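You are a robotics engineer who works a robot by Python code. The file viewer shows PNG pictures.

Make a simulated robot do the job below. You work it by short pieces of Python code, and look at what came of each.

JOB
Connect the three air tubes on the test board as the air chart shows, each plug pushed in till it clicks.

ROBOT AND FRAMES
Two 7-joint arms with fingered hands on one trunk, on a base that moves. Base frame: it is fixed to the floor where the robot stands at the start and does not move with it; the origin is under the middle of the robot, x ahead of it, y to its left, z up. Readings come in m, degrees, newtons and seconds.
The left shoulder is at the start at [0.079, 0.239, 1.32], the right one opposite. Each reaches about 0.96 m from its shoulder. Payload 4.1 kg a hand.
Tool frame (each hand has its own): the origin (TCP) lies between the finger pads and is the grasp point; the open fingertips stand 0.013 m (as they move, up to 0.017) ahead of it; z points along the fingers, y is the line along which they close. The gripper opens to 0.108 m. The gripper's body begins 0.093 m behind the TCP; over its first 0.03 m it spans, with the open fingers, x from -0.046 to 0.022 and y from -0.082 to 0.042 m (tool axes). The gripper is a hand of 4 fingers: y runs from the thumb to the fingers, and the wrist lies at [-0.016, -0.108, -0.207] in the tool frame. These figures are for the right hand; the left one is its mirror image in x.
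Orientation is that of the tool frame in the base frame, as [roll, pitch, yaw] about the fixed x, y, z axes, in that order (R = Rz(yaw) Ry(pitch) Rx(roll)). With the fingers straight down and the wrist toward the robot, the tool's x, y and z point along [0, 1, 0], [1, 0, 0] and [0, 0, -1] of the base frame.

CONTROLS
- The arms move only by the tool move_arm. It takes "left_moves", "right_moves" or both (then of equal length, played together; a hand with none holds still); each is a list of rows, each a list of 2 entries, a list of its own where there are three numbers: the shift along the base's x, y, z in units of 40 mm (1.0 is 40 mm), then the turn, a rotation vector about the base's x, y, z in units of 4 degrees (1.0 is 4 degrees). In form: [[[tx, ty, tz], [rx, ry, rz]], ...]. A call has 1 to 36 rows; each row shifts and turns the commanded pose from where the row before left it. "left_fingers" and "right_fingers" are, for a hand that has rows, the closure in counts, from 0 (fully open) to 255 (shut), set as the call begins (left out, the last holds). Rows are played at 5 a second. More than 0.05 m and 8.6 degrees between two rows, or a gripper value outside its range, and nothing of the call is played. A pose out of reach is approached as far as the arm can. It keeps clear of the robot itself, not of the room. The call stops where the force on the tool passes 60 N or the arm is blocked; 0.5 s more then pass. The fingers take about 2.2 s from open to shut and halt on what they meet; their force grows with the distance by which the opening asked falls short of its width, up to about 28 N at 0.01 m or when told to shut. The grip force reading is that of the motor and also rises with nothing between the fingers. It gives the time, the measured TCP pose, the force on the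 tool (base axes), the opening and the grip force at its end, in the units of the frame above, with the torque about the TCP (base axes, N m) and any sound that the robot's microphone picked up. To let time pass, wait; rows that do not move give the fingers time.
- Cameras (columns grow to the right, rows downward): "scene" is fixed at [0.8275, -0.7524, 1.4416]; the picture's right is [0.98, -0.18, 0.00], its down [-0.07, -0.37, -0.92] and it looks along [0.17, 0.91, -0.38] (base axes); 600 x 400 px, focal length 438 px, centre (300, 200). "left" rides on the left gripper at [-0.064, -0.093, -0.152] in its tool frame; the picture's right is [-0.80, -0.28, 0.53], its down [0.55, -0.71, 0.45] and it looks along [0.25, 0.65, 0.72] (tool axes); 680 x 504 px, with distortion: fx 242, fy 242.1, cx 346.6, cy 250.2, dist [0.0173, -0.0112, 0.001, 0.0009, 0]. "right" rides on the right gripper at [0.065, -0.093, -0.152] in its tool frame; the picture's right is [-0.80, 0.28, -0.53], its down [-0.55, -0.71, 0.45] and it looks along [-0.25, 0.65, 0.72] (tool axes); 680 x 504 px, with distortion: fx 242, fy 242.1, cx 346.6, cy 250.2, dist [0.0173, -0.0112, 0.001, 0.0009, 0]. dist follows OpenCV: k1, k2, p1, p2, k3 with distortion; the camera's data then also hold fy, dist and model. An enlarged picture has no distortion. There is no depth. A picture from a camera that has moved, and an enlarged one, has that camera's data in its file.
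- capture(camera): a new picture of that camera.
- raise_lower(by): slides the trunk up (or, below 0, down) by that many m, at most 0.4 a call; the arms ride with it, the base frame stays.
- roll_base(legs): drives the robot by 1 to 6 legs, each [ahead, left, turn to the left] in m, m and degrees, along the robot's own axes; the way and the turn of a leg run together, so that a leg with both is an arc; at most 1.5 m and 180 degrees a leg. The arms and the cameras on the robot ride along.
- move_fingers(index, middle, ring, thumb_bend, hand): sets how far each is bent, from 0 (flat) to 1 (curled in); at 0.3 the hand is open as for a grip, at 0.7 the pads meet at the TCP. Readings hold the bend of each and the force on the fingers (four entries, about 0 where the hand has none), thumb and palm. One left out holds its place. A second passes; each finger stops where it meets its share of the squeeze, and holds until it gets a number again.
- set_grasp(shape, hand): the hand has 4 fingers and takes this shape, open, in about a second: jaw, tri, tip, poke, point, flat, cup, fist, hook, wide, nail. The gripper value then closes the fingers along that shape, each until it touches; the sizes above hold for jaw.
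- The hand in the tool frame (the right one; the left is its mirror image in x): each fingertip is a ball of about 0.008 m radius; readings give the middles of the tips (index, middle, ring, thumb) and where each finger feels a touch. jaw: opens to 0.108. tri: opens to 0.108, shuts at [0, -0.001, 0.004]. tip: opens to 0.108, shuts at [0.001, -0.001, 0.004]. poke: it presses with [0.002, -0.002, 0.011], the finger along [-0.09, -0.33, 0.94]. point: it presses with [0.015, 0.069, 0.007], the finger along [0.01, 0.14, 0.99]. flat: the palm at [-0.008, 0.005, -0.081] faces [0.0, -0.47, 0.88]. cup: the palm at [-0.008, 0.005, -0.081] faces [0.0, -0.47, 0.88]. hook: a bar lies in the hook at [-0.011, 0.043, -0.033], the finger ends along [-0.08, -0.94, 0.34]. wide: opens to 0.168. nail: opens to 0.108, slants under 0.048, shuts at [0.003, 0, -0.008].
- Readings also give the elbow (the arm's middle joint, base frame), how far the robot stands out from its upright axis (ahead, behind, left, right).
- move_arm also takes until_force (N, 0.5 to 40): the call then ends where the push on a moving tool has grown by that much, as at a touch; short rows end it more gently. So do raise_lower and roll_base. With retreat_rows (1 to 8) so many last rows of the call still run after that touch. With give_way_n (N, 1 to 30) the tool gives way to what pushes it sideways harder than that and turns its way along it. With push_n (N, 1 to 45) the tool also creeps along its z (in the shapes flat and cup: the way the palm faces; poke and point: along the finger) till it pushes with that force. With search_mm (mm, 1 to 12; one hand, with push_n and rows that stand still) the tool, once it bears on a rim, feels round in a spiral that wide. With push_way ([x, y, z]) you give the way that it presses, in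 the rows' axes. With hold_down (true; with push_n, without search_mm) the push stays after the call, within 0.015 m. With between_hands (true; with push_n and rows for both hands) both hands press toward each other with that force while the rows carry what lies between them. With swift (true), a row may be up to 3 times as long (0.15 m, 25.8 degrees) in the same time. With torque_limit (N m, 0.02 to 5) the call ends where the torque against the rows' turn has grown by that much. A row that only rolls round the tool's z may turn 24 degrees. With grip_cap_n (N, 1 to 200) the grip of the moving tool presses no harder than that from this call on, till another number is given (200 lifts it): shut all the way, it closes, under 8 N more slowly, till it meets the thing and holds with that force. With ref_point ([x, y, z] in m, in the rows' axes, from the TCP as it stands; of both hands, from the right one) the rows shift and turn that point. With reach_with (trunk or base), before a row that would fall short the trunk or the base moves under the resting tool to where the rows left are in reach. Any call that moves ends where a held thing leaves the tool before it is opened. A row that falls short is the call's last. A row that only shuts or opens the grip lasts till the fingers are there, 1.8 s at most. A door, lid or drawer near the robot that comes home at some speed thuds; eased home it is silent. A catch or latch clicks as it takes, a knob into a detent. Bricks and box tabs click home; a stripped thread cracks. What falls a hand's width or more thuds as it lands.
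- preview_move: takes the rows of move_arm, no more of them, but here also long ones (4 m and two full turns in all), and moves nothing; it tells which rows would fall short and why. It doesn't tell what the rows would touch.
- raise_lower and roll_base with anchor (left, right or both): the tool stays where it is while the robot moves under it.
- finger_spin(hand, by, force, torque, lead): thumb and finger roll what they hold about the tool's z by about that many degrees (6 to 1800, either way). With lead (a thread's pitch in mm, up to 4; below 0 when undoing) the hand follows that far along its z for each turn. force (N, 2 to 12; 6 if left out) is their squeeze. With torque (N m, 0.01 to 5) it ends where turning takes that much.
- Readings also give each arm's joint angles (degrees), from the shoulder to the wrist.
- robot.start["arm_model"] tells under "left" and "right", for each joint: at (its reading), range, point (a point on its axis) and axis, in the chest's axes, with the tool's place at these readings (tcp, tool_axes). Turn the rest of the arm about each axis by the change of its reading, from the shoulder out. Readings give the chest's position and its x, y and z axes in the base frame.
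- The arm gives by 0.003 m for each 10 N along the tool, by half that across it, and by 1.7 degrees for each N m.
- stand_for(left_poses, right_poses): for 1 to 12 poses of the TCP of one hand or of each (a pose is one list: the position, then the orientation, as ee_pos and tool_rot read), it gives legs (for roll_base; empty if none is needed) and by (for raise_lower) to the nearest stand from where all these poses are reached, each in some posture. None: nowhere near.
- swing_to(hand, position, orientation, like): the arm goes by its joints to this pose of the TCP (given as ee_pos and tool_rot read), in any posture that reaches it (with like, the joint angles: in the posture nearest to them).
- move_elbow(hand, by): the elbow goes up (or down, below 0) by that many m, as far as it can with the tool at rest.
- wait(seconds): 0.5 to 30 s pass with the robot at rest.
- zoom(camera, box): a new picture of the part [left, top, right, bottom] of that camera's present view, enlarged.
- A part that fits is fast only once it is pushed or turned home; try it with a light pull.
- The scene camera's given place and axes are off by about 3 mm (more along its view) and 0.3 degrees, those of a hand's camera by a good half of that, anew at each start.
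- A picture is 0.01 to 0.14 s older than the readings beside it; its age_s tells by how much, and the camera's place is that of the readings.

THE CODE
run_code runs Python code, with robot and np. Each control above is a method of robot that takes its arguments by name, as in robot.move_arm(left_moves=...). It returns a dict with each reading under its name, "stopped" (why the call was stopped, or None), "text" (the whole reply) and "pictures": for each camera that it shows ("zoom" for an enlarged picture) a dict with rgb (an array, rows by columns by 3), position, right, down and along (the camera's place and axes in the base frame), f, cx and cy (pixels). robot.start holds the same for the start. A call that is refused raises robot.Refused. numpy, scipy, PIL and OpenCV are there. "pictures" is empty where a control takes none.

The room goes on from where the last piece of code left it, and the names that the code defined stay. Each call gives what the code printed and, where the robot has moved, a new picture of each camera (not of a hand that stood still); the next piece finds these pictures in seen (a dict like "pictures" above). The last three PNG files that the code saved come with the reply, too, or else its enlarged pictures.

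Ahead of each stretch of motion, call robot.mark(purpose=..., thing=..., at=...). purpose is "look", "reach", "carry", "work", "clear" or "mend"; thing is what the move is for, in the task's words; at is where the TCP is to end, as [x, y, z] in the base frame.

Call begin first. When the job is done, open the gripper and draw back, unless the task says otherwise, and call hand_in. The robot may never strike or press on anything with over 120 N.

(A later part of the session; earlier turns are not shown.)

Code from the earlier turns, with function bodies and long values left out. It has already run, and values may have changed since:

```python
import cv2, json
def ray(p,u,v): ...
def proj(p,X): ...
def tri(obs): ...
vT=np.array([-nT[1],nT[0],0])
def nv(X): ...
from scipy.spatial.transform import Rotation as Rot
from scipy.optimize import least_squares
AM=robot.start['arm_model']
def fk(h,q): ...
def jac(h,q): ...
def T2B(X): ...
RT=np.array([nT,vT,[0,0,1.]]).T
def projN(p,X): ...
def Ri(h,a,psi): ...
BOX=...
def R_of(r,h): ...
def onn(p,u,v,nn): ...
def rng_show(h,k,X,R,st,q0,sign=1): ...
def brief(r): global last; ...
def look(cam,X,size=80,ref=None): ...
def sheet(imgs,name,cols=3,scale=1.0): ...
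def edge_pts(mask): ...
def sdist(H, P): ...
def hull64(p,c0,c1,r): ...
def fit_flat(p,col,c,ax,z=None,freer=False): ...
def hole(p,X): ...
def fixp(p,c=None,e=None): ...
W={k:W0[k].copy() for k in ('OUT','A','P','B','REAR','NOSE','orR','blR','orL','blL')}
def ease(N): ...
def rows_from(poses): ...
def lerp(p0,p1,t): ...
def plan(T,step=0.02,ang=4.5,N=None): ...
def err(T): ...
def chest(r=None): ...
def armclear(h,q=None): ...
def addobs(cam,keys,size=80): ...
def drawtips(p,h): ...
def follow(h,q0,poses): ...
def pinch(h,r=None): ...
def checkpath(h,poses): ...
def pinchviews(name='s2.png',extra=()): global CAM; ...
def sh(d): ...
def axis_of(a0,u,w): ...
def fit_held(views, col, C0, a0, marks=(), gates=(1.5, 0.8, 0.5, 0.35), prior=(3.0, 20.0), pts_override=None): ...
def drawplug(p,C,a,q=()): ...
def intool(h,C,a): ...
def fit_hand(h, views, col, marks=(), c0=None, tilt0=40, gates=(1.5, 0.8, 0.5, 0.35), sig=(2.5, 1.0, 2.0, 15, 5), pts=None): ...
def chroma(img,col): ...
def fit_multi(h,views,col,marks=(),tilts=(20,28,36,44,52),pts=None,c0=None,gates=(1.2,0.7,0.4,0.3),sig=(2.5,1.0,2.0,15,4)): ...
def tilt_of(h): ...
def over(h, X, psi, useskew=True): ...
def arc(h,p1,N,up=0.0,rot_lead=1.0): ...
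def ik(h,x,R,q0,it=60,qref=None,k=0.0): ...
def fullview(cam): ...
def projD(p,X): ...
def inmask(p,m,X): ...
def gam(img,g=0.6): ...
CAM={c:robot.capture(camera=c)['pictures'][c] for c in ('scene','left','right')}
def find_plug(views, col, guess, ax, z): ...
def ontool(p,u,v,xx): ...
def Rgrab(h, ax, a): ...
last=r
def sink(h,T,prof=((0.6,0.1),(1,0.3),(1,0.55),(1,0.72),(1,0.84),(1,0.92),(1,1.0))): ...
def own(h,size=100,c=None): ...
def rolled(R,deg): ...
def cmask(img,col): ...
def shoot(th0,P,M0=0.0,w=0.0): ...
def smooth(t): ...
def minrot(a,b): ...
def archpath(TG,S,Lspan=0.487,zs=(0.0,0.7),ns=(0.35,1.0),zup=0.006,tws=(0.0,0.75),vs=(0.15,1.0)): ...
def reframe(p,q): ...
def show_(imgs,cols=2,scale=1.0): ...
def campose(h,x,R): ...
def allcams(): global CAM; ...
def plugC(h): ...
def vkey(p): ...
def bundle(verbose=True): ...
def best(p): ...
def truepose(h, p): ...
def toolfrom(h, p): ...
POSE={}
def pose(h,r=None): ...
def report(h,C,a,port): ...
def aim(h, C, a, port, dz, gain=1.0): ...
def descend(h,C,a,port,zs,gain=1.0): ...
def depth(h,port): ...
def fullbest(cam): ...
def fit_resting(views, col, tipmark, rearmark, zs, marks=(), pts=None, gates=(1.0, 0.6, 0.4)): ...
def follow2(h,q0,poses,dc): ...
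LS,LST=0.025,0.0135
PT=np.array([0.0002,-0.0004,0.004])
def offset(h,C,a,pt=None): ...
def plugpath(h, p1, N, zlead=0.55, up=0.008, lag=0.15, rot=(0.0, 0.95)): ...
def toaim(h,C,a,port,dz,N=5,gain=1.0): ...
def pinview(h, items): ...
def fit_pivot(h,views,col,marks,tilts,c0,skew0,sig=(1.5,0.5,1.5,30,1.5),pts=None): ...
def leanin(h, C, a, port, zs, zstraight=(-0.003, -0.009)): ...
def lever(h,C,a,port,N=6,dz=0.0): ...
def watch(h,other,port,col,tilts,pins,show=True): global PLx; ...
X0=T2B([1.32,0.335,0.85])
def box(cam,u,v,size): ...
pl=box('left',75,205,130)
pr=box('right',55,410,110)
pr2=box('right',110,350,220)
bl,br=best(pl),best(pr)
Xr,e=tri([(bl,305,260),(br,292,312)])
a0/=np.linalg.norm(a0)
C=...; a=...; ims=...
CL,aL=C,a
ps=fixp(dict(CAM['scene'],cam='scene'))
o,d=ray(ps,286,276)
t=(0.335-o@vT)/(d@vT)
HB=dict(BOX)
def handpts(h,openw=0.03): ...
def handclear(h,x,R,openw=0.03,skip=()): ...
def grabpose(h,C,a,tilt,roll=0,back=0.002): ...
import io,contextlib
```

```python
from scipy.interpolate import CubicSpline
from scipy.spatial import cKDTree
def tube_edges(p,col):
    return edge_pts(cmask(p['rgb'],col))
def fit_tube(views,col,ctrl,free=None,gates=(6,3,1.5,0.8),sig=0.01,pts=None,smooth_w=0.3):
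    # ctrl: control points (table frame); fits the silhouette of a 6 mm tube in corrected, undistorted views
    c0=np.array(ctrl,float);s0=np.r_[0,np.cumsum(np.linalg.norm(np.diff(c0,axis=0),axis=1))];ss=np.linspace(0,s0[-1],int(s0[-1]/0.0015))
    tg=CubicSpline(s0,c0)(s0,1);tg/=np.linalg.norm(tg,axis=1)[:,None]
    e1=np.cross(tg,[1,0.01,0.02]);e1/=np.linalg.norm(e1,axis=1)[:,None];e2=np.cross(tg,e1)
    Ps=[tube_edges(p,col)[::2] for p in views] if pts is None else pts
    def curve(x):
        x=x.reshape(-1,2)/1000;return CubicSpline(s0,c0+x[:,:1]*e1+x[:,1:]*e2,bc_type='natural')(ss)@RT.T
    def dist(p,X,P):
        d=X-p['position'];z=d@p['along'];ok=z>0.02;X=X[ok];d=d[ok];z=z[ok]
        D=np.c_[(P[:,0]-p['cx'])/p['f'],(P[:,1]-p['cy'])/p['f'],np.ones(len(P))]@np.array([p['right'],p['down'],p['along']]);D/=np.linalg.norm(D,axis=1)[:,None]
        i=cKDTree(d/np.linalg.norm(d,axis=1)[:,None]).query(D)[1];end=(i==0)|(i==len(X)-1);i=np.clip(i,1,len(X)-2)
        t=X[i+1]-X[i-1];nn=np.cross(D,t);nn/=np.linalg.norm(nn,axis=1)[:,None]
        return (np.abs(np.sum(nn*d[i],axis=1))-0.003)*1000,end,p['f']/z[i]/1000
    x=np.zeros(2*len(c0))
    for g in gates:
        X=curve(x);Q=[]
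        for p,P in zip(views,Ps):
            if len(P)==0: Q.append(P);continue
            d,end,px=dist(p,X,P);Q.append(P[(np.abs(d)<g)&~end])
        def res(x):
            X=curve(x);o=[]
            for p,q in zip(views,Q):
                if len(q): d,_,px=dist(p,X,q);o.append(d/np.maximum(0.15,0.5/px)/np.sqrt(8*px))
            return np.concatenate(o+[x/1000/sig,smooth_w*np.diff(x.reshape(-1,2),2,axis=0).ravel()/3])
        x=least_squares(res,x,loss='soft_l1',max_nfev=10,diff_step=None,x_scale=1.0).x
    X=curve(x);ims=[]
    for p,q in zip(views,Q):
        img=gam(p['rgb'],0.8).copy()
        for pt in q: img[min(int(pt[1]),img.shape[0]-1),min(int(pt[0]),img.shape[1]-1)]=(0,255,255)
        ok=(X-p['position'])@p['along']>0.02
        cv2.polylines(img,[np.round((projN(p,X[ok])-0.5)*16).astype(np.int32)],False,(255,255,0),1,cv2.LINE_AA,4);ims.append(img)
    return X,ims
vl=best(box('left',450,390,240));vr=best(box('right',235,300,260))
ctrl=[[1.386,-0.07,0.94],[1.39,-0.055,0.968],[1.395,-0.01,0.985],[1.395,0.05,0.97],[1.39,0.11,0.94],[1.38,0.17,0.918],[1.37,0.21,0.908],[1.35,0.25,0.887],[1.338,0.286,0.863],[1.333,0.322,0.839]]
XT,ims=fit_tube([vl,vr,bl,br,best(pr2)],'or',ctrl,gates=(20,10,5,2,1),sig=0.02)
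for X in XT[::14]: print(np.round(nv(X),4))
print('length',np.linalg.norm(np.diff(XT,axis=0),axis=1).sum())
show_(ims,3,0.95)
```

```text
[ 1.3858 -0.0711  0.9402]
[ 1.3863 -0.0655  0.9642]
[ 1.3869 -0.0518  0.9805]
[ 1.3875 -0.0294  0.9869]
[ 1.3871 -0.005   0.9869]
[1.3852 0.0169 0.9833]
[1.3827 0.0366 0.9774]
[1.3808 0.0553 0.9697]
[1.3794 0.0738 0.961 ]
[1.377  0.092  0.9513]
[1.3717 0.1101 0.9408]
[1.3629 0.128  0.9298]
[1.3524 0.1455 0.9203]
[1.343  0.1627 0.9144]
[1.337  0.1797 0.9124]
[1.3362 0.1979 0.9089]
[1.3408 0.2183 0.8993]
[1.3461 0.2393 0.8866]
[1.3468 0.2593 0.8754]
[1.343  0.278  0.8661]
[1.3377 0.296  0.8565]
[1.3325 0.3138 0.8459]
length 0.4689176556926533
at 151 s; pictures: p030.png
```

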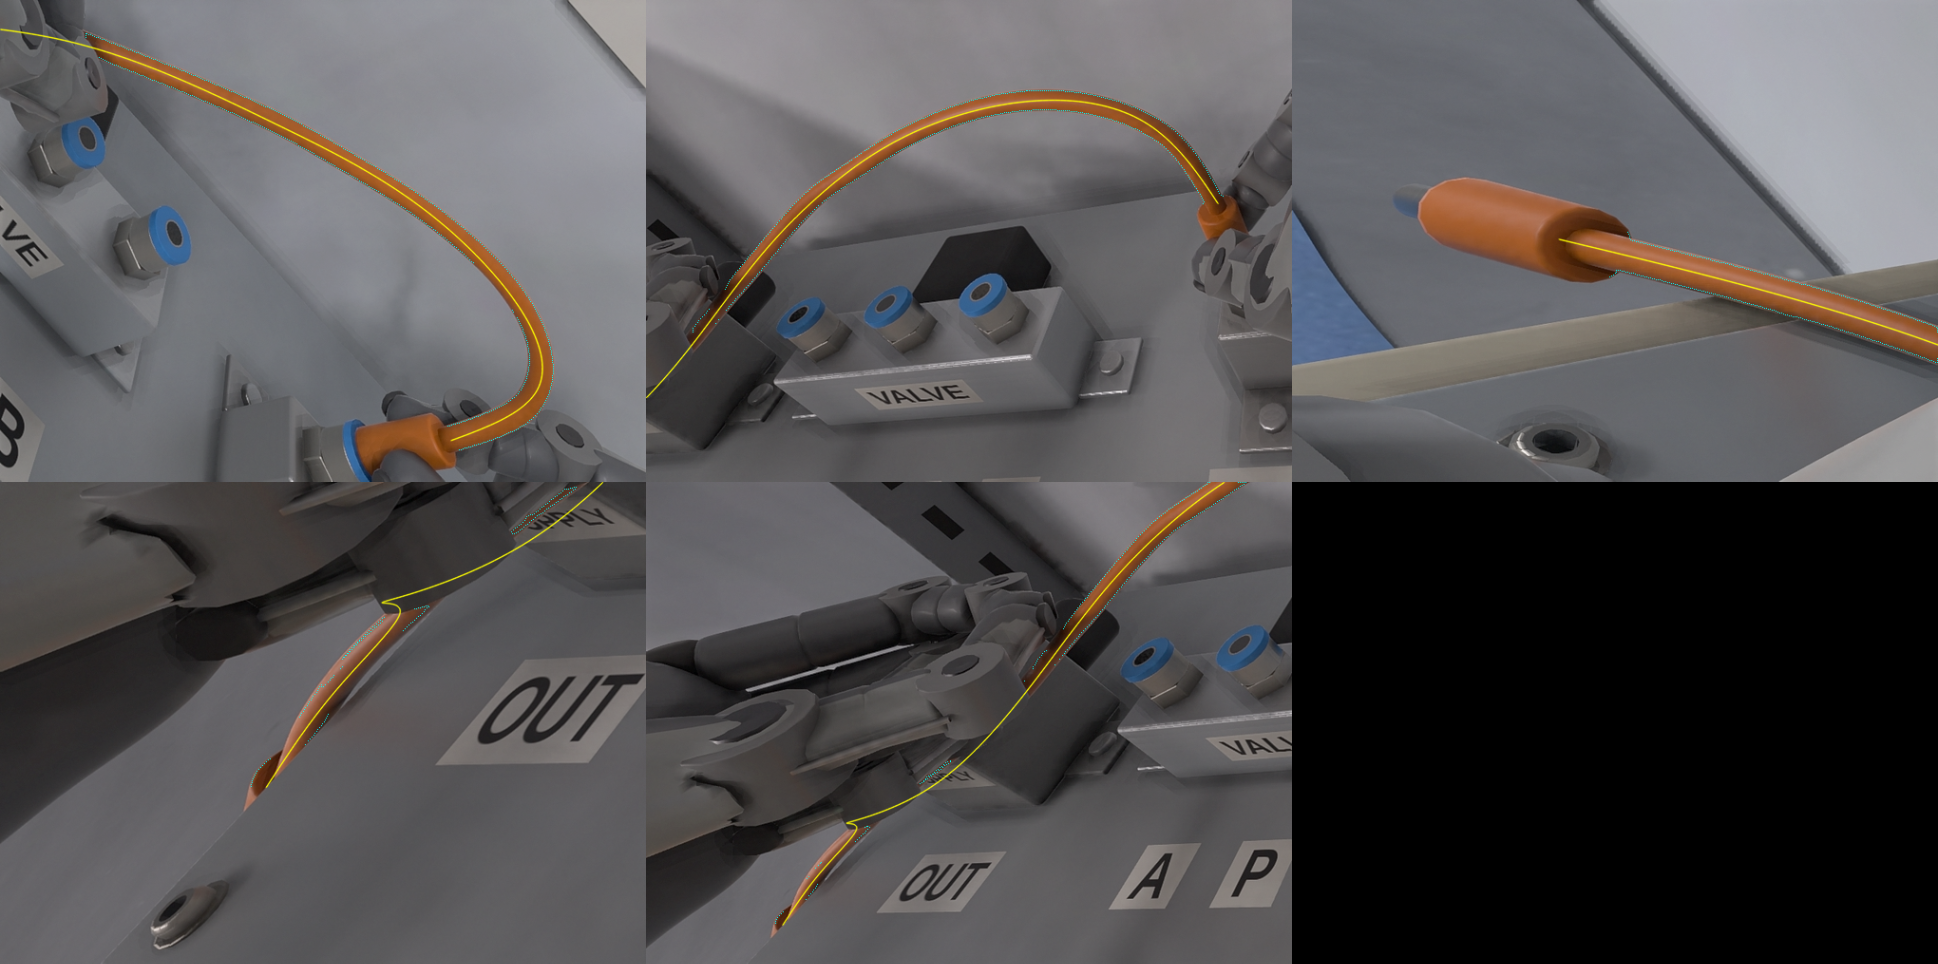

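```python
def Rv(yaw,tiltv,tiltn=0):
    # fingers down, closing line along n turned by yaw; fingers lean toward +v by tiltv and toward the wall by tiltn
    R=np.array([[0,1,0],[1,0,0],[0,0,-1.]]).T
    return RT@Rot.from_euler('z',yaw,degrees=True).as_matrix()@Rot.from_euler('y',-tiltn,degrees=True).as_matrix()@Rot.from_euler('x',tiltv,degrees=True).as_matrix()@R
def spheres(h,x,R,q=None,openw=0.03):
    S=handpts(h,openw);P=np.c_[x+S[:,:3]@R.T,S[:,3]]
    if q is not None:
        c,Rc=chest();J=fk(h,q)[2]@Rc.T+c
        for a,b,r in ((J[3],J[5],0.055),(J[5],J[6],0.055)):
            P=np.r_[P,np.c_[a+np.linspace(0,1,10)[:,None]*(b-a),np.full(10,r)]]
    return P
def between(pl,pr,ql=None,qr=None):
    A=spheres('left',*pl,ql);B=spheres('right',*pr,qr)
    D=np.linalg.norm(A[:,None,:3]-B[None,:,:3],axis=2)-A[:,None,3]-B[None,:,3];i=np.unravel_index(np.argmin(D),D.shape)
    return round(float(D[i]),3),int(i[0]),int(i[1])
def spline_path(keys,N,w=None):
    # smooth path through poses
    X=np.array([k[0] for k in keys]);Rs=Rot.from_matrix([k[1] for k in keys])
    d=np.linalg.norm(np.diff(X,axis=0),axis=1)+0.15*(Rs[1:]*Rs[:-1].inv()).magnitude() if w is None else np.array(w,float)
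    s=np.r_[0,np.cumsum(d)];s/=s[-1]
    from scipy.interpolate import PchipInterpolator
    rv=(Rs*Rs[0].inv()).as_rotvec();t=ease(N)
    Xi=PchipInterpolator(s,X)(t);Rv_=PchipInterpolator(s,rv)(t)
    return [(x,Rot.from_rotvec(v).as_matrix()@keys[0][1]) for x,v in zip(Xi,Rv_)]
def simulate(paths,q0=None,verbose=True):
    qs={h:follow(h,last[h+'_joint angles'] if q0 is None else q0[h],paths[h]) for h in paths}
    if verbose:
        for h in paths:
            print(h,'end q',np.round(qs[h][-1]),'arm',min(armclear(h,q) for q in qs[h]),'hand',min(handclear(h,*p)[0] for p in paths[h][3:]),'max dq',np.round(np.abs(np.diff(qs[h],axis=0)).max(),1))
        n=len(list(paths.values())[0])
        g=lambda h,i:(paths[h][i],qs[h][i]) if h in paths else (pose(h),last[h+'_joint angles'])
        print('between',min((between(g('left',i)[0],g('right',i)[0],g('left',i)[1],g('right',i)[1]),i) for i in range(n)))
    return qs
xr,Rr=pose('right');xl,Rl=pose('left')
RtubeR=Rv(12,15);PTUBE=T2B([1.368,0.15,0.918])
hov=(PTUBE-RtubeR@PT-RtubeR[:,2]*0.045,RtubeR)
kr=[(xr,Rr),(xr-Rr[:,2]*0.035+T2B([-0.004,0,0.004]),Rr),(T2B([1.36,-0.07,1.015]),lerp((xr,Rr),hov,0.3)[1]),(T2B([1.355,0.05,1.015]),lerp((xr,Rr),hov,0.7)[1]),hov]
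RL=RT@Ri('left',45,46)
kl=[(xl,Rl),(T2B([1.345,0.13,0.975]),lerp((xl,Rl),(xl,RL),0.15)[1]),(T2B([1.20,0.20,0.955]),RL)]
N=24
pr_=[(xr,Rr)]*3+spline_path(kr,N-3);pl_=spline_path(kl,N-6)+[kl[-1]]*6
qs=simulate({'left':pl_,'right':pr_})
q1={h:qs[h][-1] for h in qs}
pin=(PTUBE-RtubeR@PT,RtubeR);Rup=Rv(12,30);up=(T2B([1.34,0.07,1.125]),Rup)
pr2_=[lerp(hov,pin,t) for t in ease(4)]+[lerp(pin,up,t) for t in ease(12)][1:]
qs=simulate({'left':[kl[-1]]*17,'right':pr2_},q1);q2={h:qs[h][-1] for h in qs}
g=(T2B([1.32,0.155,0.96])-RL@PT,RL);gA=(W['A']+[0,0,0.0145]-RL@PT,RL)
qs=simulate({'left':[lerp(kl[-1],g,t) for t in ease(8)]+[lerp(g,gA,t) for t in ease(8)][1:],'right':[up]*17},q2)
```

```text
left end q [  7.  39. -46. 129. -17. -74. 122.] arm (0.018, 'rpost') hand (0.033, 'supply', 32) max dq 3.4
right end q [  79.   23.  -82.   65. -118.   43. -116.] arm (0.039, 'panel') hand (0.004, 'rear', 12) max dq 5.1
between ((0.121, 0, 18), 24)
left end q [  7.  39. -46. 129. -17. -74. 122.] arm (0.036, 'rpost') hand (0.052, 'rpost', 48) max dq 0.0
right end q [  81.   44.  -73.   86. -103.   42. -118.] arm (0.145, 'wall') hand (0.023, 'valve', 0) max dq 3.1
between ((0.107, 0, 18), 4)
left end q [ 30.  24. -47.  95. -10. -65. 122.] arm (-0.012, 'rpost') hand (0.007, 'ports', 12) max dq 2.9
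right end q [  81.   44.  -73.   86. -103.   42. -118.] arm (0.168, 'wall') hand (0.111, 'wall', 41) max dq 0.0
between ((0.027, 52, 12), 16)
at 151 s; pictures: none, as the robot has not moved
```

```python
print(np.array(AM['left']['range']).T)
def swivel(h,q,steps,dq=2.0):
    # walks along the arm's self-motion
    q=np.array(q,float);x,R,_,_=fk(h,q);out=[q.copy()];prev=None
    for i in range(abs(steps)):
        J=jac(h,q)[3];n=np.linalg.svd(J)[2][-1]
        if prev is None:
            e0=fk(h,q)[2][3][2];e1=fk(h,q+n*0.5)[2][3][2];n=n*np.sign(e1-e0)*np.sign(steps)
        elif n@prev<0:n=-n
        prev=n;q=ik(h,x,R,q+n*dq)[0];out.append(q.copy())
    return out
def elbow(h,q):
    c,Rc=chest();return nv(fk(h,q)[2][3]@Rc.T+c)
for psi,tl in ((46,45),(35,45),(25,45),(35,38)):
    RL=RT@Ri('left',tl,psi)
    kl=[(xl,Rl),(T2B([1.345,0.125,0.975]),lerp((xl,Rl),(xl,RL),0.15)[1]),(T2B([1.21,0.175,0.96]),RL)]
    pl_=spline_path(kl,18);qq=follow('left',last['left_joint angles'],pl_)
    print('psi',psi,'tilt',tl,np.round(qq[-1]),min(armclear('left',q) for q in qq),np.round(elbow('left',qq[-1]),3))
    g=(T2B([1.32,0.155,0.96])-RL@PT,RL);gA=(W['A']+[0,0,0.0145]-RL@PT,RL)
    for q in swivel('left',qq[-1],-24)[::8]:
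        q2=follow('left',q,[lerp(kl[-1],g,t) for t in ease(8)]+[lerp(g,gA,t) for t in ease(8)][1:])
        print('    ',np.round(q),np.round(elbow('left',q),3),'->',np.round(q2[-1]),np.round(elbow('left',q2[-1]),3),min(armclear('left',k) for k in q2))
```

```text
[[ -66.  -23. -147.    2. -164. -115. -172.]
 [ 170.  147.  147.  144.  164.  115.  172.]]
psi 46 tilt 45 [  9.  35. -47. 128. -18. -77. 121.] (0.023, 'rpost') [0.816 0.461 0.995]
     [  9.  35. -47. 128. -18. -77. 121.] [0.816 0.461 0.995] -> [ 29.  23. -47.  95. -10. -65. 122.] [0.947 0.376 1.012] (-0.01, 'rpost')
     [  5.  27. -40. 127. -19. -75. 110.] [0.787 0.418 0.966] -> [ 26.  17. -39.  94. -13. -64. 113.] [0.927 0.343 0.99 ] (0.013, 'rpost')
     [  1.  18. -34. 127. -19. -73.  99.] [0.761 0.367 0.945] -> [ 23.  10. -31.  93. -16. -63. 104.] [0.909 0.305 0.973] (0.035, 'rpost')
     [ -2.   9. -28. 127. -20. -71.  88.] [0.742 0.31  0.933] -> [ 20.   3. -24.  92. -18. -61.  94.] [0.894 0.262 0.964] (0.055, 'rpost')
psi 35 tilt 45 [  8.  25. -46. 125. -26. -86. 121.] (0.028, 'rpost') [0.808 0.405 0.964]
     [  8.  25. -46. 125. -26. -86. 121.] [0.808 0.405 0.964] -> [ 28.  16. -43.  91. -19. -74. 125.] [0.94  0.329 0.995] (0.027, 'rpost')
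     [  3.  17. -39. 124. -29. -82. 111.] [0.777 0.357 0.944] -> [ 25.   9. -36.  90. -24. -71. 117.] [0.92  0.294 0.978] (0.055, 'rpost')
     [ -1.   8. -33. 124. -32. -78. 101.] [0.752 0.302 0.932] -> [ 22.   2. -28.  89. -28. -68. 109.] [0.901 0.254 0.967] (0.079, 'rpost')
     [ -4.  -1. -27. 123. -33. -73.  91.] [0.732 0.243 0.93 ] -> [ 20.  -5. -20.  88. -32. -64. 101.] [0.886 0.21  0.964] (0.089, 'rpost')
psi 25 tilt 45 [  7.  17. -44. 121. -35. -92. 122.] (0.031, 'rpost') [0.804 0.353 0.947]
     [  7.  17. -44. 121. -35. -92. 122.] [0.804 0.353 0.947] -> [ 28.   9. -40.  87. -27. -80. 129.] [0.938 0.285 0.987] (0.057, 'rpost')
     [  3.   9. -38. 120. -39. -87. 113.] [0.774 0.304 0.934] -> [ 25.   2. -33.  86. -33. -76. 122.] [0.917 0.25  0.975] (0.091, 'rpost')
     [ -1.   0. -32. 120. -42. -80. 104.] [0.748 0.249 0.93 ] -> [ 22.  -4. -25.  84. -39. -72. 115.] [0.899 0.211 0.97 ] (0.111, 'table')
     [ -5.  -9. -26. 119. -45. -74.  96.] [0.729 0.192 0.937] -> [ 21. -11. -17.  83. -44. -66. 109.] [0.885 0.171 0.972] (0.114, 'rpost')
psi 35 tilt 38 [  3.  25. -44. 124. -32. -76. 125.] (0.029, 'rpost') [0.777 0.404 0.959]
     [  3.  25. -44. 124. -32. -76. 125.] [0.777 0.404 0.959] -> [ 24.  15. -42.  91. -25. -66. 130.] [0.919 0.329 0.982] (0.037, 'rpost')
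     [ -1.  16. -37. 123. -33. -72. 115.] [0.747 0.354 0.941] -> [ 21.   8. -34.  90. -29. -62. 122.] [0.898 0.292 0.967] (0.062, 'rpost')
     [ -5.   8. -31. 123. -34. -67. 105.] [0.723 0.299 0.931] -> [ 18.   1. -26.  89. -32. -59. 113.] [0.879 0.25  0.958] (0.082, 'rpost')
     [ -8.  -2. -26. 123. -34. -63.  95.] [0.706 0.24  0.931] -> [ 17.  -6. -18.  88. -36. -55. 104.] [0.865 0.205 0.957] (0.082, 'rpost')
at 151 s; pictures: none, as the robot has not moved
```

```python
RL=RT@Ri('left',45,30)
kl=[(xl,Rl),(T2B([1.35,0.122,0.975]),lerp((xl,Rl),(xl,RL),0.2)[1]),(T2B([1.215,0.185,0.955]),RL)]
RtubeR=Rv(12,15);PTUBE=T2B([1.368,0.15,0.918])
hov=(PTUBE-RtubeR@PT-RtubeR[:,2]*0.04,RtubeR)
xr,Rr=pose('right');xr=xr+[0,0,0.003]
kr=[(xr,Rr),(xr-Rr[:,2]*0.035+T2B([-0.004,0,0.004]),Rr),(T2B([1.36,-0.075,1.015]),lerp((xr,Rr),hov,0.35)[1]),(T2B([1.355,0.05,1.02]),lerp((xr,Rr),hov,0.8)[1]),hov]
N=26
pr_=[(xr,Rr)]*4+spline_path(kr,N-4);pl_=spline_path(kl,N-8)+[kl[-1]]*8
qs=simulate({'left':pl_,'right':pr_})
# distance of the right hand from the tube on the way
print([round(float((np.linalg.norm(spheres('right',*p)[:,None,:3]-XT[None],axis=2)-spheres('right',*p)[:,3:]-0.003).min()),3) for p in pr_])
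pv=robot.preview_move(left_moves=rows_from(pl_),right_moves=rows_from(pr_));print(pv['text'])
```

```text
left end q [  7.  22. -44. 123. -29. -87. 122.] arm (0.03, 'rpost') hand (0.036, 'supply', 32) max dq 4.2
right end q [  80.   22.  -84.   64. -118.   42. -115.] arm (0.039, 'panel') hand (0.007, 'rear', 12) max dq 5.8
between ((0.103, 52, 53), 25)
[0.01, 0.01, 0.01, 0.01, 0.01, 0.009, 0.014, 0.021, 0.021, 0.023, 0.026, 0.029, 0.028, 0.024, 0.021, 0.02, 0.022, 0.025, 0.03, 0.035, 0.036, 0.035, 0.032, 0.03, 0.029, 0.023, 0.019]
every row is in reach
left fingertips at the last pose, as now bent (base frame): [[1.153, 0.423, 0.963], [1.105, 0.432, 0.993], [1.087, 0.437, 0.986], [1.148, 0.415, 0.964]]
right fingertips at the last pose, as now bent (base frame): [[1.324, 0.408, 0.955], [1.325, 0.377, 1.018], [1.33, 0.359, 1.02], [1.307, 0.399, 0.957]]
at 151 s; pictures: scene
```

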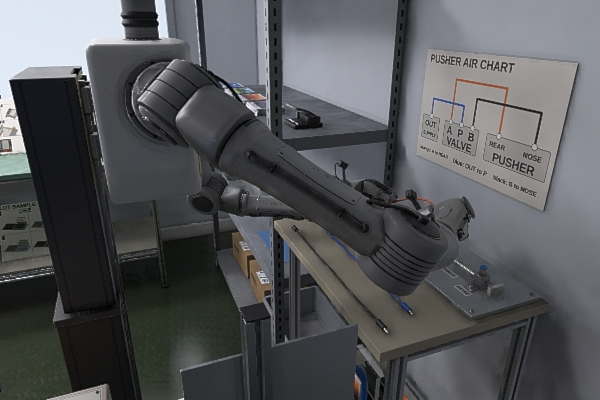

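```python
robot.mark(purpose='reach',thing='orange tube, to lift its loose plug clear of the table edge',at=[float(v) for v in PTUBE])
r=robot.move_arm(left_moves=rows_from(pl_),right_moves=rows_from(pr_),right_fingers=195);brief(r)
err({'left':kl[-1],'right':hov});print(armclear('left'),armclear('right'))
```

```text
t 158.8 stopped: None | base [0.6416, 0.1528, 11.5] chest z 1.3132
  left nv [1.2141 0.1844 0.956 ] q [6.9, 22.0, -43.8, 122.9, -29.4, -86.8, 121.6] elb [0.8   0.385 0.957]
     F [0.0, 0.1, -0.2] T [0.02, -0.01, 0.04] w 0.0 gf 27.4 ff [0.0, 0.0, 0.0, 0.1, 0.0, 0.0] tips [-0.0035, 0.0046, -0.0085] [-0.0034, -0.0054, -0.01]
  right nv [1.3708 0.1379 0.958 ] q [75.7, 22.4, -77.3, 65.1, -122.3, 45.0, -118.0] elb [ 1.126 -0.238  1.243]
     F [-0.1, 0.5, -0.7] T [0.0, 0.01, -0.01] w 0.0269 gf 0.1 ff [0.0, 0.1, 0.0, 0.0, 0.0, 0.0] tips [0.0, 0.0215, 0.0042] [-0.0012, -0.0206, 0.0028]
  + left joints allow a turn about the tool's z of : [230.0, -50.0]
  + right joints allow a turn about the tool's z of : [80.0, -20.0]
  err left [-0.9 -0.6  1. ] mm [-0.29  0.05 -0.33] deg
  err right [-0.  -0.9 -2.4] mm [ 0.35 -0.22  0.08] deg
(0.091, 'rpost') (0.146, 'wall')
at 159 s; pictures: scene, right, left
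```

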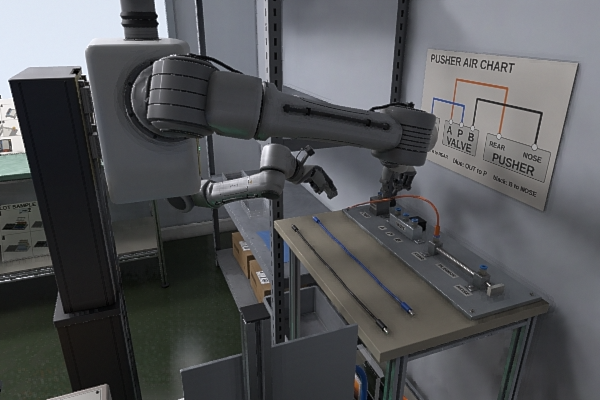

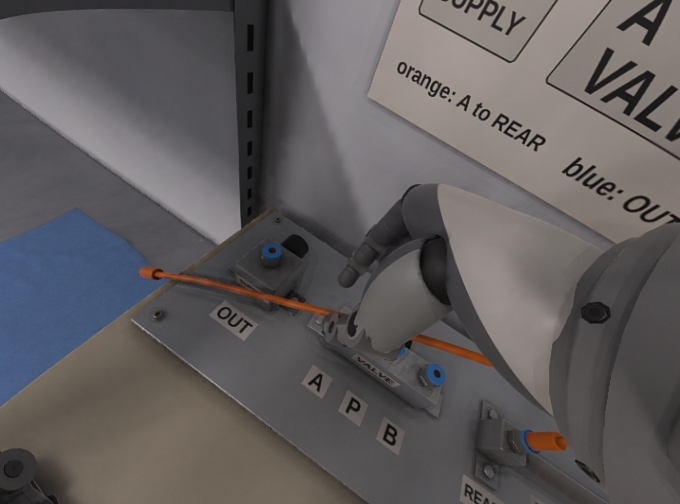

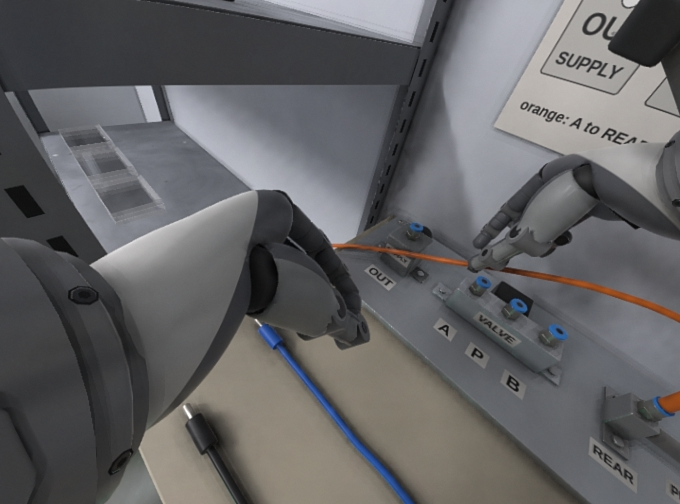

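```python
allcams()
pinview('left',[(k,look('left',W[k],70)) for k in ('OUT','A','P','B')])
pinview('right',[(k,look('right',W[k],70)) for k in ('OUT','B')])
qr=look('right',T2B([1.365,0.19,0.90]),130);ql=look('left',T2B([1.365,0.18,0.905]),130);qs_=look('scene',T2B([1.37,0.13,0.93]),100)
ql2=look('left',T2B([1.38,0.06,0.96]),160)
POSE['right']=(last,toolfrom('right',qr));POSE['left']=(last,toolfrom('left',ql))
ctrl=[[1.3855,0.0169,0.9833],[1.379,0.074,0.961],[1.372,0.128,0.932],[1.362,0.18,0.905],[1.35,0.235,0.88],[1.338,0.286,0.863]]
XT2,ims=fit_tube([best(qr),best(ql),best(qs_),best(ql2)],'or',ctrl,gates=(12,6,3,1.5,0.7),sig=0.02,smooth_w=0.5)
for X in XT2[::10]: print(np.round(nv(X),4))
show_(ims,2)
```

```text
left pinned by ['OUT', 'A', 'P', 'B'] [-1.29 -0.81 -0.96 -0.13  0.25 -0.09]
right pinned by ['OUT', 'B'] [-0.97  0.14  0.18  0.07  0.11 -0.09]
[1.3788 0.0177 0.9897]
[1.3766 0.0327 0.9854]
[1.3745 0.0476 0.9809]
[1.3725 0.0622 0.976 ]
[1.3706 0.0764 0.9704]
[1.3688 0.0902 0.9641]
[1.3671 0.1036 0.9573]
[1.3654 0.1168 0.9501]
[1.3637 0.1299 0.9429]
[1.3619 0.1431 0.9359]
[1.36   0.1563 0.9293]
[1.358  0.1697 0.9228]
[1.3559 0.183  0.9166]
[1.3537 0.1964 0.9105]
[1.3514 0.2097 0.9044]
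[1.3493 0.223  0.898 ]
[1.3474 0.2363 0.8912]
[1.3457 0.2495 0.8838]
[1.3443 0.2628 0.8759]
[1.3431 0.2759 0.8676]
at 159 s; pictures: p031.png
```

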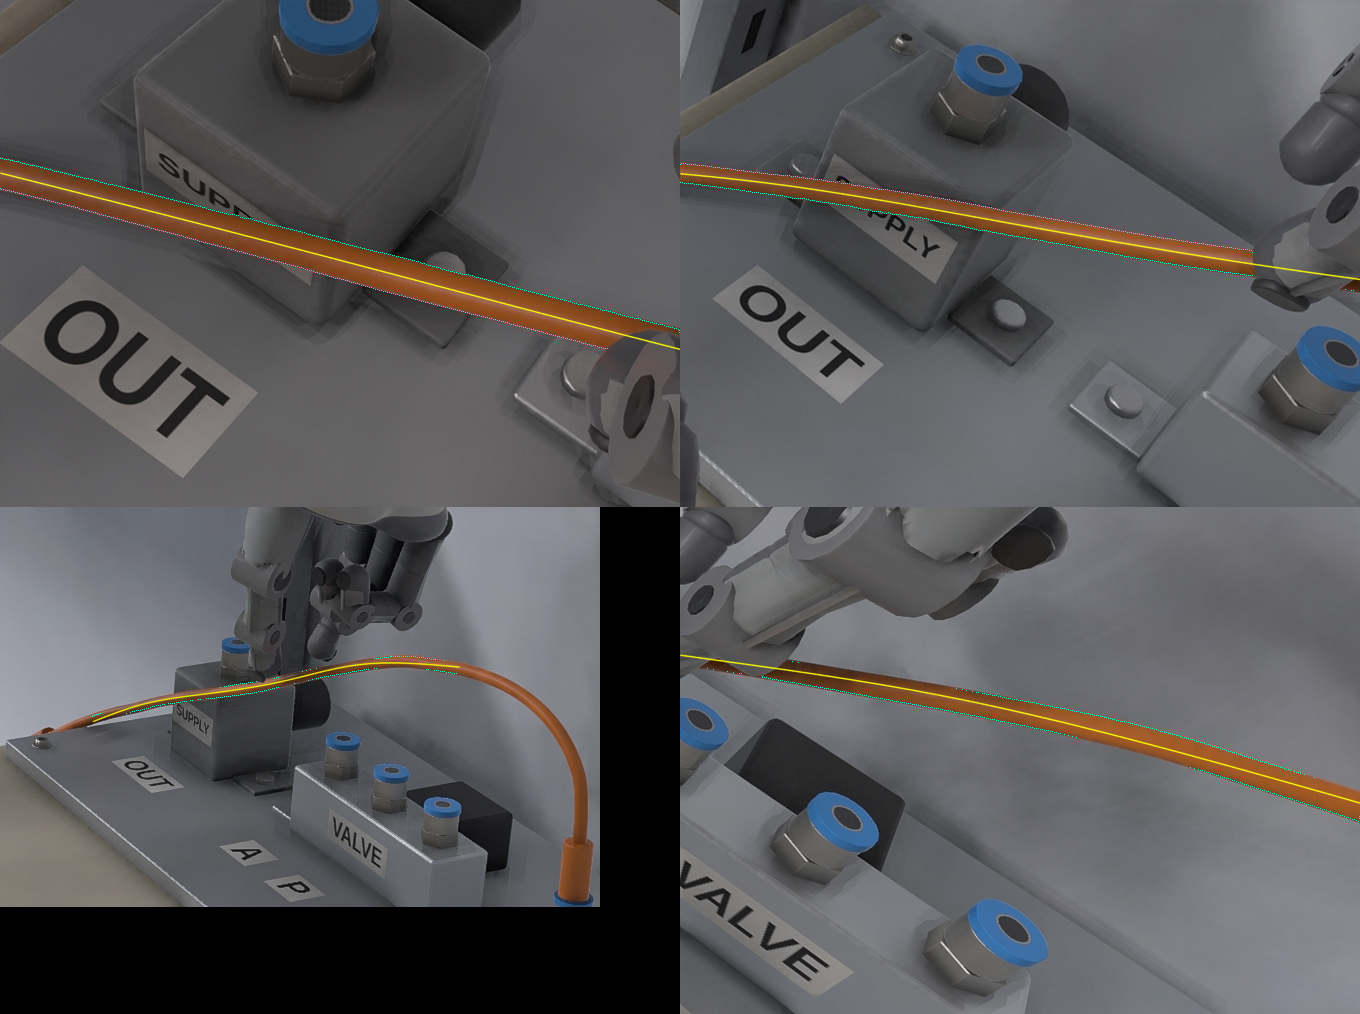

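```python
i=int(np.argmin(np.abs(XT2@vT-0.158)));Xp=XT2[i];tg=XT2[i+3]-XT2[i-3];tg/=np.linalg.norm(tg)
Rg=Rgrab('right',tg,32);dn=Rg[:,2]-tg*(tg@Rg[:,2]);dn/=np.linalg.norm(dn)
pin=(Xp+dn*0.001-Rg@PT,Rg);print(nv(pin[0]),nv(Rg[:,2]),nv(Rg[:,1]))
rows=sink('right',{'right':pin},prof=((0.45,0.2),(0.85,0.5),(1,0.8),(1,1.0)))
r=robot.move_arm(right_moves=rows);err0=None;brief(r);err({'right':pin})
allcams();qr=look('right',Xp,110);ql=look('left',Xp,90);qs_=look('scene',Xp,100)
show_([gam(drawtips(q,'right'),0.75) for q in (qr,ql,qs_)],3,0.95)
```

```text
[1.3604 0.1567 0.9317] [-0.0157  0.106  -0.9942] [ 0.9892  0.1462 -0.    ]
t 160.1 stopped: None | base [0.6416, 0.1528, 11.5] chest z 1.3132
  left nv [1.214  0.1858 0.9541] q [6.9, 22.0, -43.7, 122.8, -29.4, -86.7, 121.7] elb [0.8   0.385 0.957]
     F [-0.2, -0.6, 1.0] T [0.0, -0.02, 0.05] w 0.0 gf 28.0 ff [0.1, 0.0, 0.0, 0.1, 0.0, 0.0] tips [-0.0035, 0.0046, -0.0085] [-0.0034, -0.0054, -0.01]
  right nv [1.3611 0.1574 0.9316] q [78.6, 14.9, -81.2, 60.8, -128.4, 53.2, -111.3] elb [ 1.126 -0.184  1.249]
     F [-1.0, 0.3, -0.5] T [0.01, 0.02, 0.01] w 0.0269 gf 0.0 ff [0.0, 0.0, 0.0, 0.1, 0.1, 0.1] tips [0.0, 0.0215, 0.0042] [-0.0012, -0.0206, 0.0028]
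  + right joints allow a turn about the tool's z of : [60.0, -30.0]
  err right [ 0.7  0.7 -0.1] mm [-0.08  0.19  0.37] deg
at 160 s; pictures: scene, right, p032.png
```

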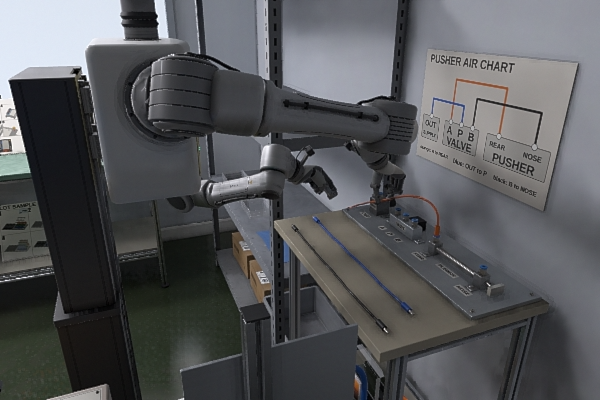

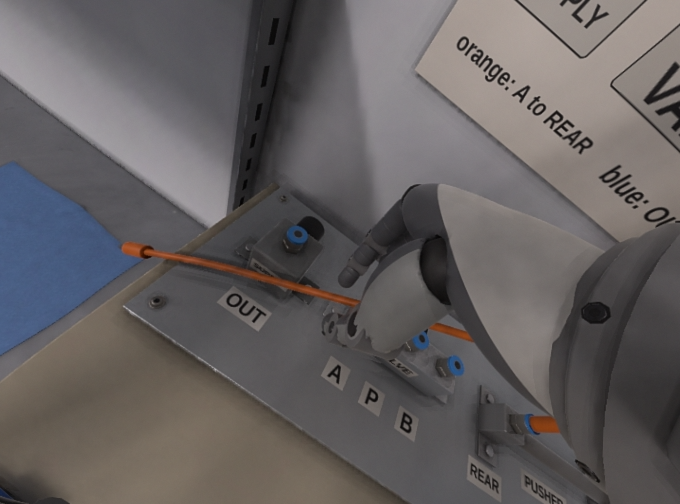

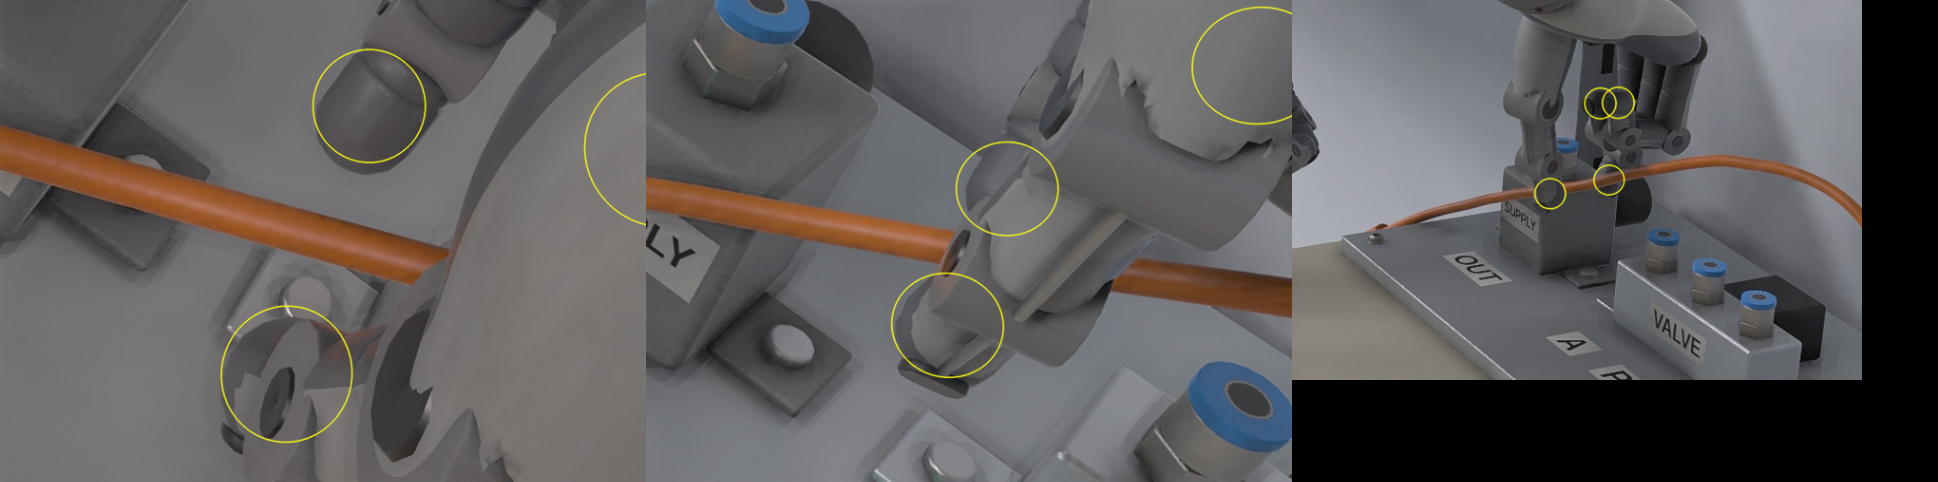

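```python
p0=pose('right');Rup=Rv(15,30);up=(T2B([1.335,0.075,1.125]),Rup)
kr=[p0,(T2B([1.35,0.145,1.0]),lerp(p0,up,0.25)[1]),(T2B([1.338,0.11,1.075]),lerp(p0,up,0.65)[1]),up]
pr_=spline_path(kr,16);qs=simulate({'right':pr_})
robot.mark(purpose='carry',thing='orange tube: lift it so the loose plug hangs free',at=[float(v) for v in up[0]])
r=robot.move_arm(right_moves=[sh([0,0,0])]*3,right_fingers=255,grip_cap_n=10);brief(r)
if r['right_finger forces'][0]>2:
    r=robot.move_arm(right_moves=rows_from(pr_));brief(r)
```

```text
right end q [  77.   43.  -67.   85. -102.   46. -125.] arm (0.162, 'wall') hand (0.045, 'OUT', 0) max dq 2.5
between ((0.07, 52, 63), 0)
t 162.0 stopped: None | base [0.6416, 0.1528, 11.5] chest z 1.3132
  left nv [1.2139 0.1859 0.9541] q [6.9, 22.1, -43.7, 122.8, -29.4, -86.7, 121.7] elb [0.803 0.388 0.957]
     F [1.3, 0.0, -1.0] T [0.02, 0.01, 0.0] w 0.0 gf 28.2 ff [0.0, 0.1, 0.1, 0.1, 0.0, 0.0] tips [-0.0035, 0.0046, -0.0085] [-0.0034, -0.0054, -0.01]
  right nv [1.3612 0.1577 0.9313] q [78.6, 14.8, -81.2, 60.7, -128.4, 53.2, -111.3] elb [ 1.126 -0.184  1.249]
     F [0.0, -0.6, 0.3] T [0.01, 0.02, -0.02] w 0.0 gf 9.7 ff [0.0, 0.1, 0.0, 0.0, 0.0, 0.0] tips [0.0017, 0.0062, 0.0049] [0.0001, -0.0113, 0.0034]
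  + left_mean force : [-0.08, 0.18, 0.18]
  + right_mean force : [0.02, 0.19, -0.09]
  + right joints allow a turn about the tool's z of : [60.0, -30.0]
at 162 s; pictures: scene, right
```

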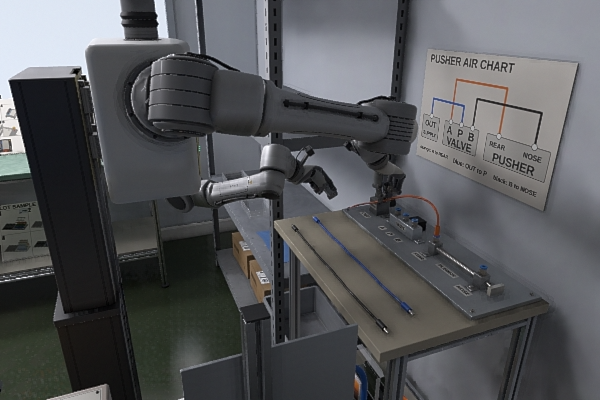

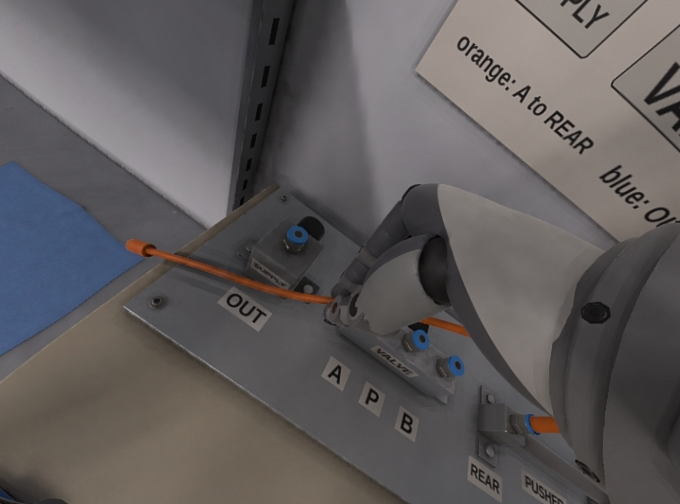

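```python
allcams();qr=look('right',Xp,110);ql=look('left',Xp,110);qs_=look('scene',Xp,60)
pinview('left',[(k,look('left',W[k],70)) for k in ('OUT','P','B')])
pinview('right',[(k,look('right',W[k],70)) for k in ('OUT','B')])
qr2=look('right',T2B([1.36,0.17,0.915]),200);ql2=look('left',T2B([1.365,0.15,0.925]),200);qs2=look('scene',T2B([1.37,0.13,0.93]),100)
ctrl=[nv(X) for X in XT2[20::25]]
XT3,ims=fit_tube([best(qr2),best(ql2),best(qs2)],'or',ctrl,gates=(10,6,3,1.5,0.7),sig=0.02,smooth_w=0.3)
x,R=pose('right');L=(XT3-x)@R;i=np.argmin(np.linalg.norm(L-PT,axis=1));print('tube in tool',np.round(L[i-10:i+11:5]*1000,1))
show_([gam(q['rgb'],0.65) for q in (qr,ql,qs_)]+ims,3,0.95)
```

```text
left pinned by ['OUT', 'P', 'B'] [-0.4   0.41 -0.41  0.02  0.09  0.08]
right pinned by ['OUT', 'B'] [-0.5   0.52  0.94  0.02 -0.02 -0.02]
tube in tool [[-12.2  -1.8  -4.2]
 [ -6.   -2.7   0.1]
 [  0.2  -3.6   4.5]
 [  6.4  -4.5   8.9]
 [ 12.7  -5.4  13.2]]
at 162 s; pictures: p033.png
```

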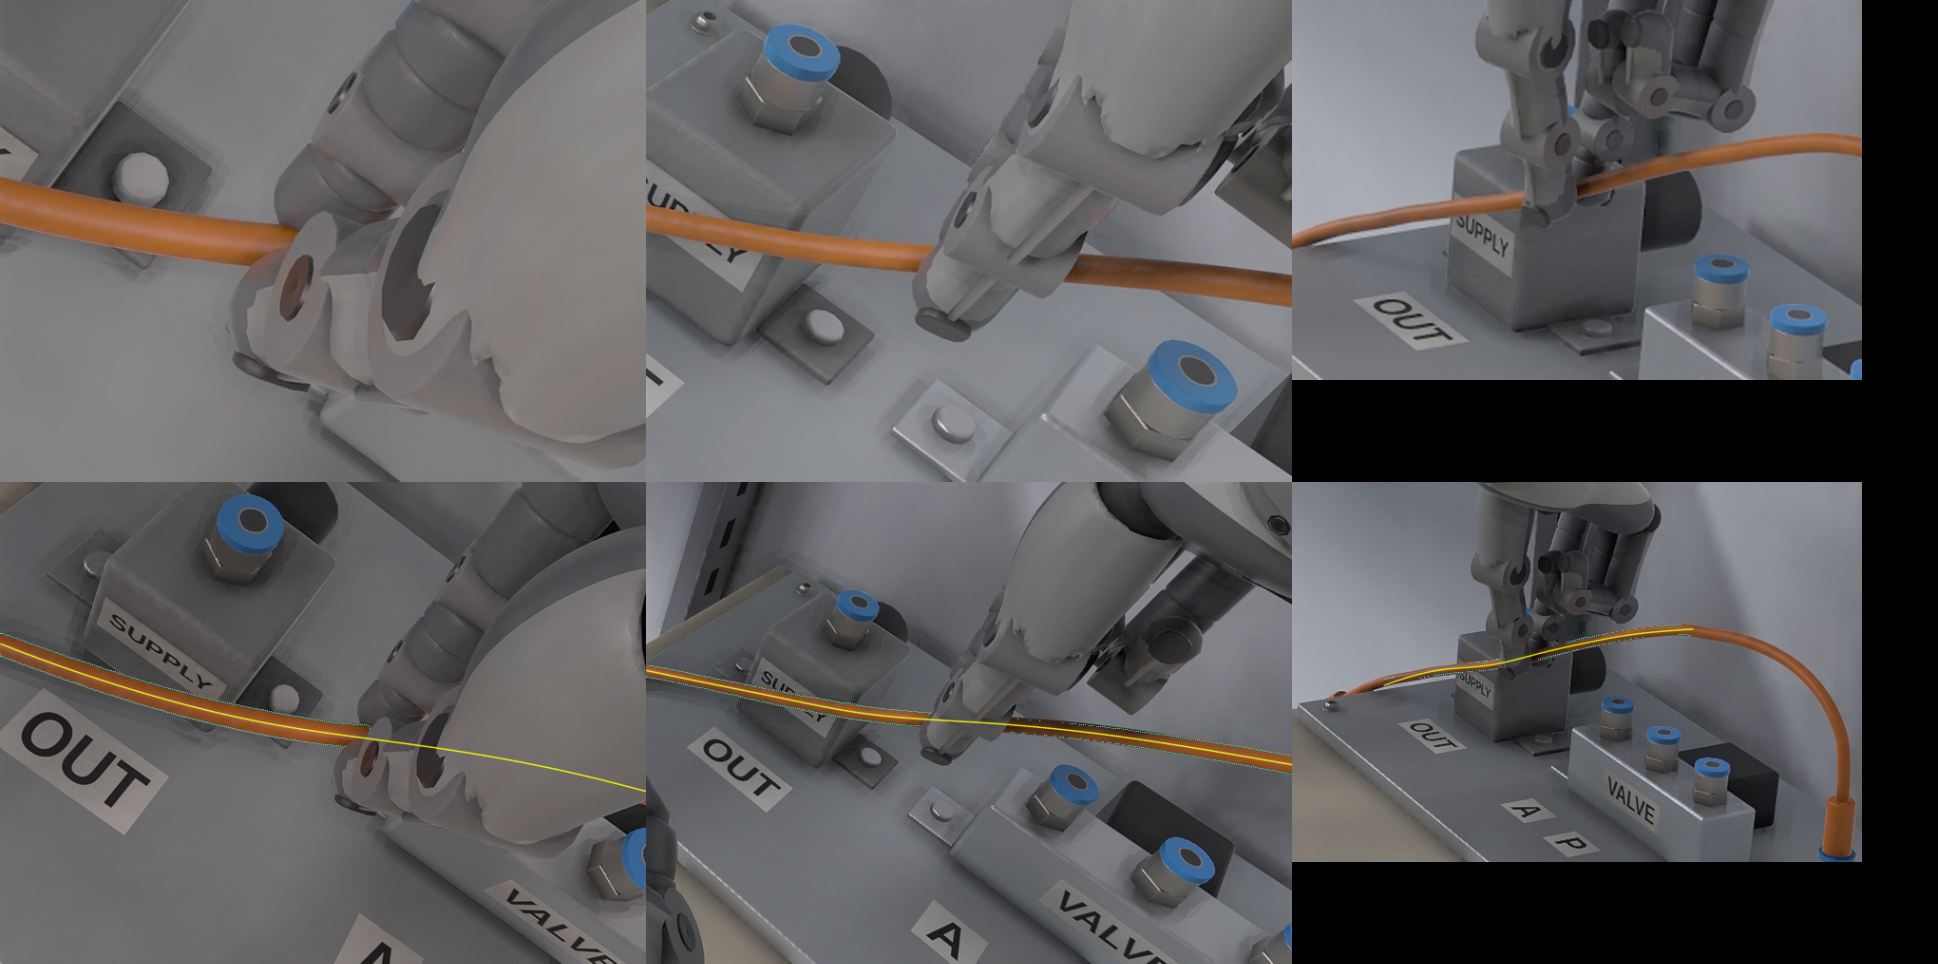

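```python
p0=pose('right')
kr=[p0,(T2B([1.35,0.145,1.0]),lerp(p0,up,0.25)[1]),(T2B([1.338,0.11,1.075]),lerp(p0,up,0.65)[1]),up]
pr_=spline_path(kr,18)
r=robot.move_arm(right_moves=rows_from(pr_));brief(r)
allcams();Xg=T2B([1.32,0.16,1.0])
show_([gam(look('scene',Xg,160)['rgb'],0.7),gam(CAM['left']['rgb'],0.75)],2)
```

```text
t 166.8 stopped: None | base [0.6416, 0.1528, 11.5] chest z 1.3129
  left nv [1.212  0.1853 0.9547] q [6.9, 22.0, -43.7, 122.8, -29.4, -86.7, 121.6] elb [0.803 0.389 0.953]
     F [0.2, 0.4, 0.2] T [0.01, 0.02, 0.01] w 0.0 gf 27.8 ff [0.0, 0.0, 0.0, 0.1, 0.0, 0.0] tips [-0.0035, 0.0046, -0.0085] [-0.0034, -0.0054, -0.01]
  right nv [1.3339 0.0739 1.125 ] q [76.3, 42.5, -66.2, 85.2, -103.3, 46.4, -124.4] elb [ 1.106 -0.361  1.302]
     F [0.0, 0.1, -0.6] T [-0.01, -0.01, 0.0] w 0.0 gf 9.7 ff [0.1, 0.1, 0.1, 0.0, 0.0, 0.0] tips [0.0017, 0.0062, 0.0049] [0.0001, -0.0113, 0.0034]
  + right joints allow a turn about the tool's z of : [140.0, -20.0]
at 167 s; pictures: scene, right, p034.png
```

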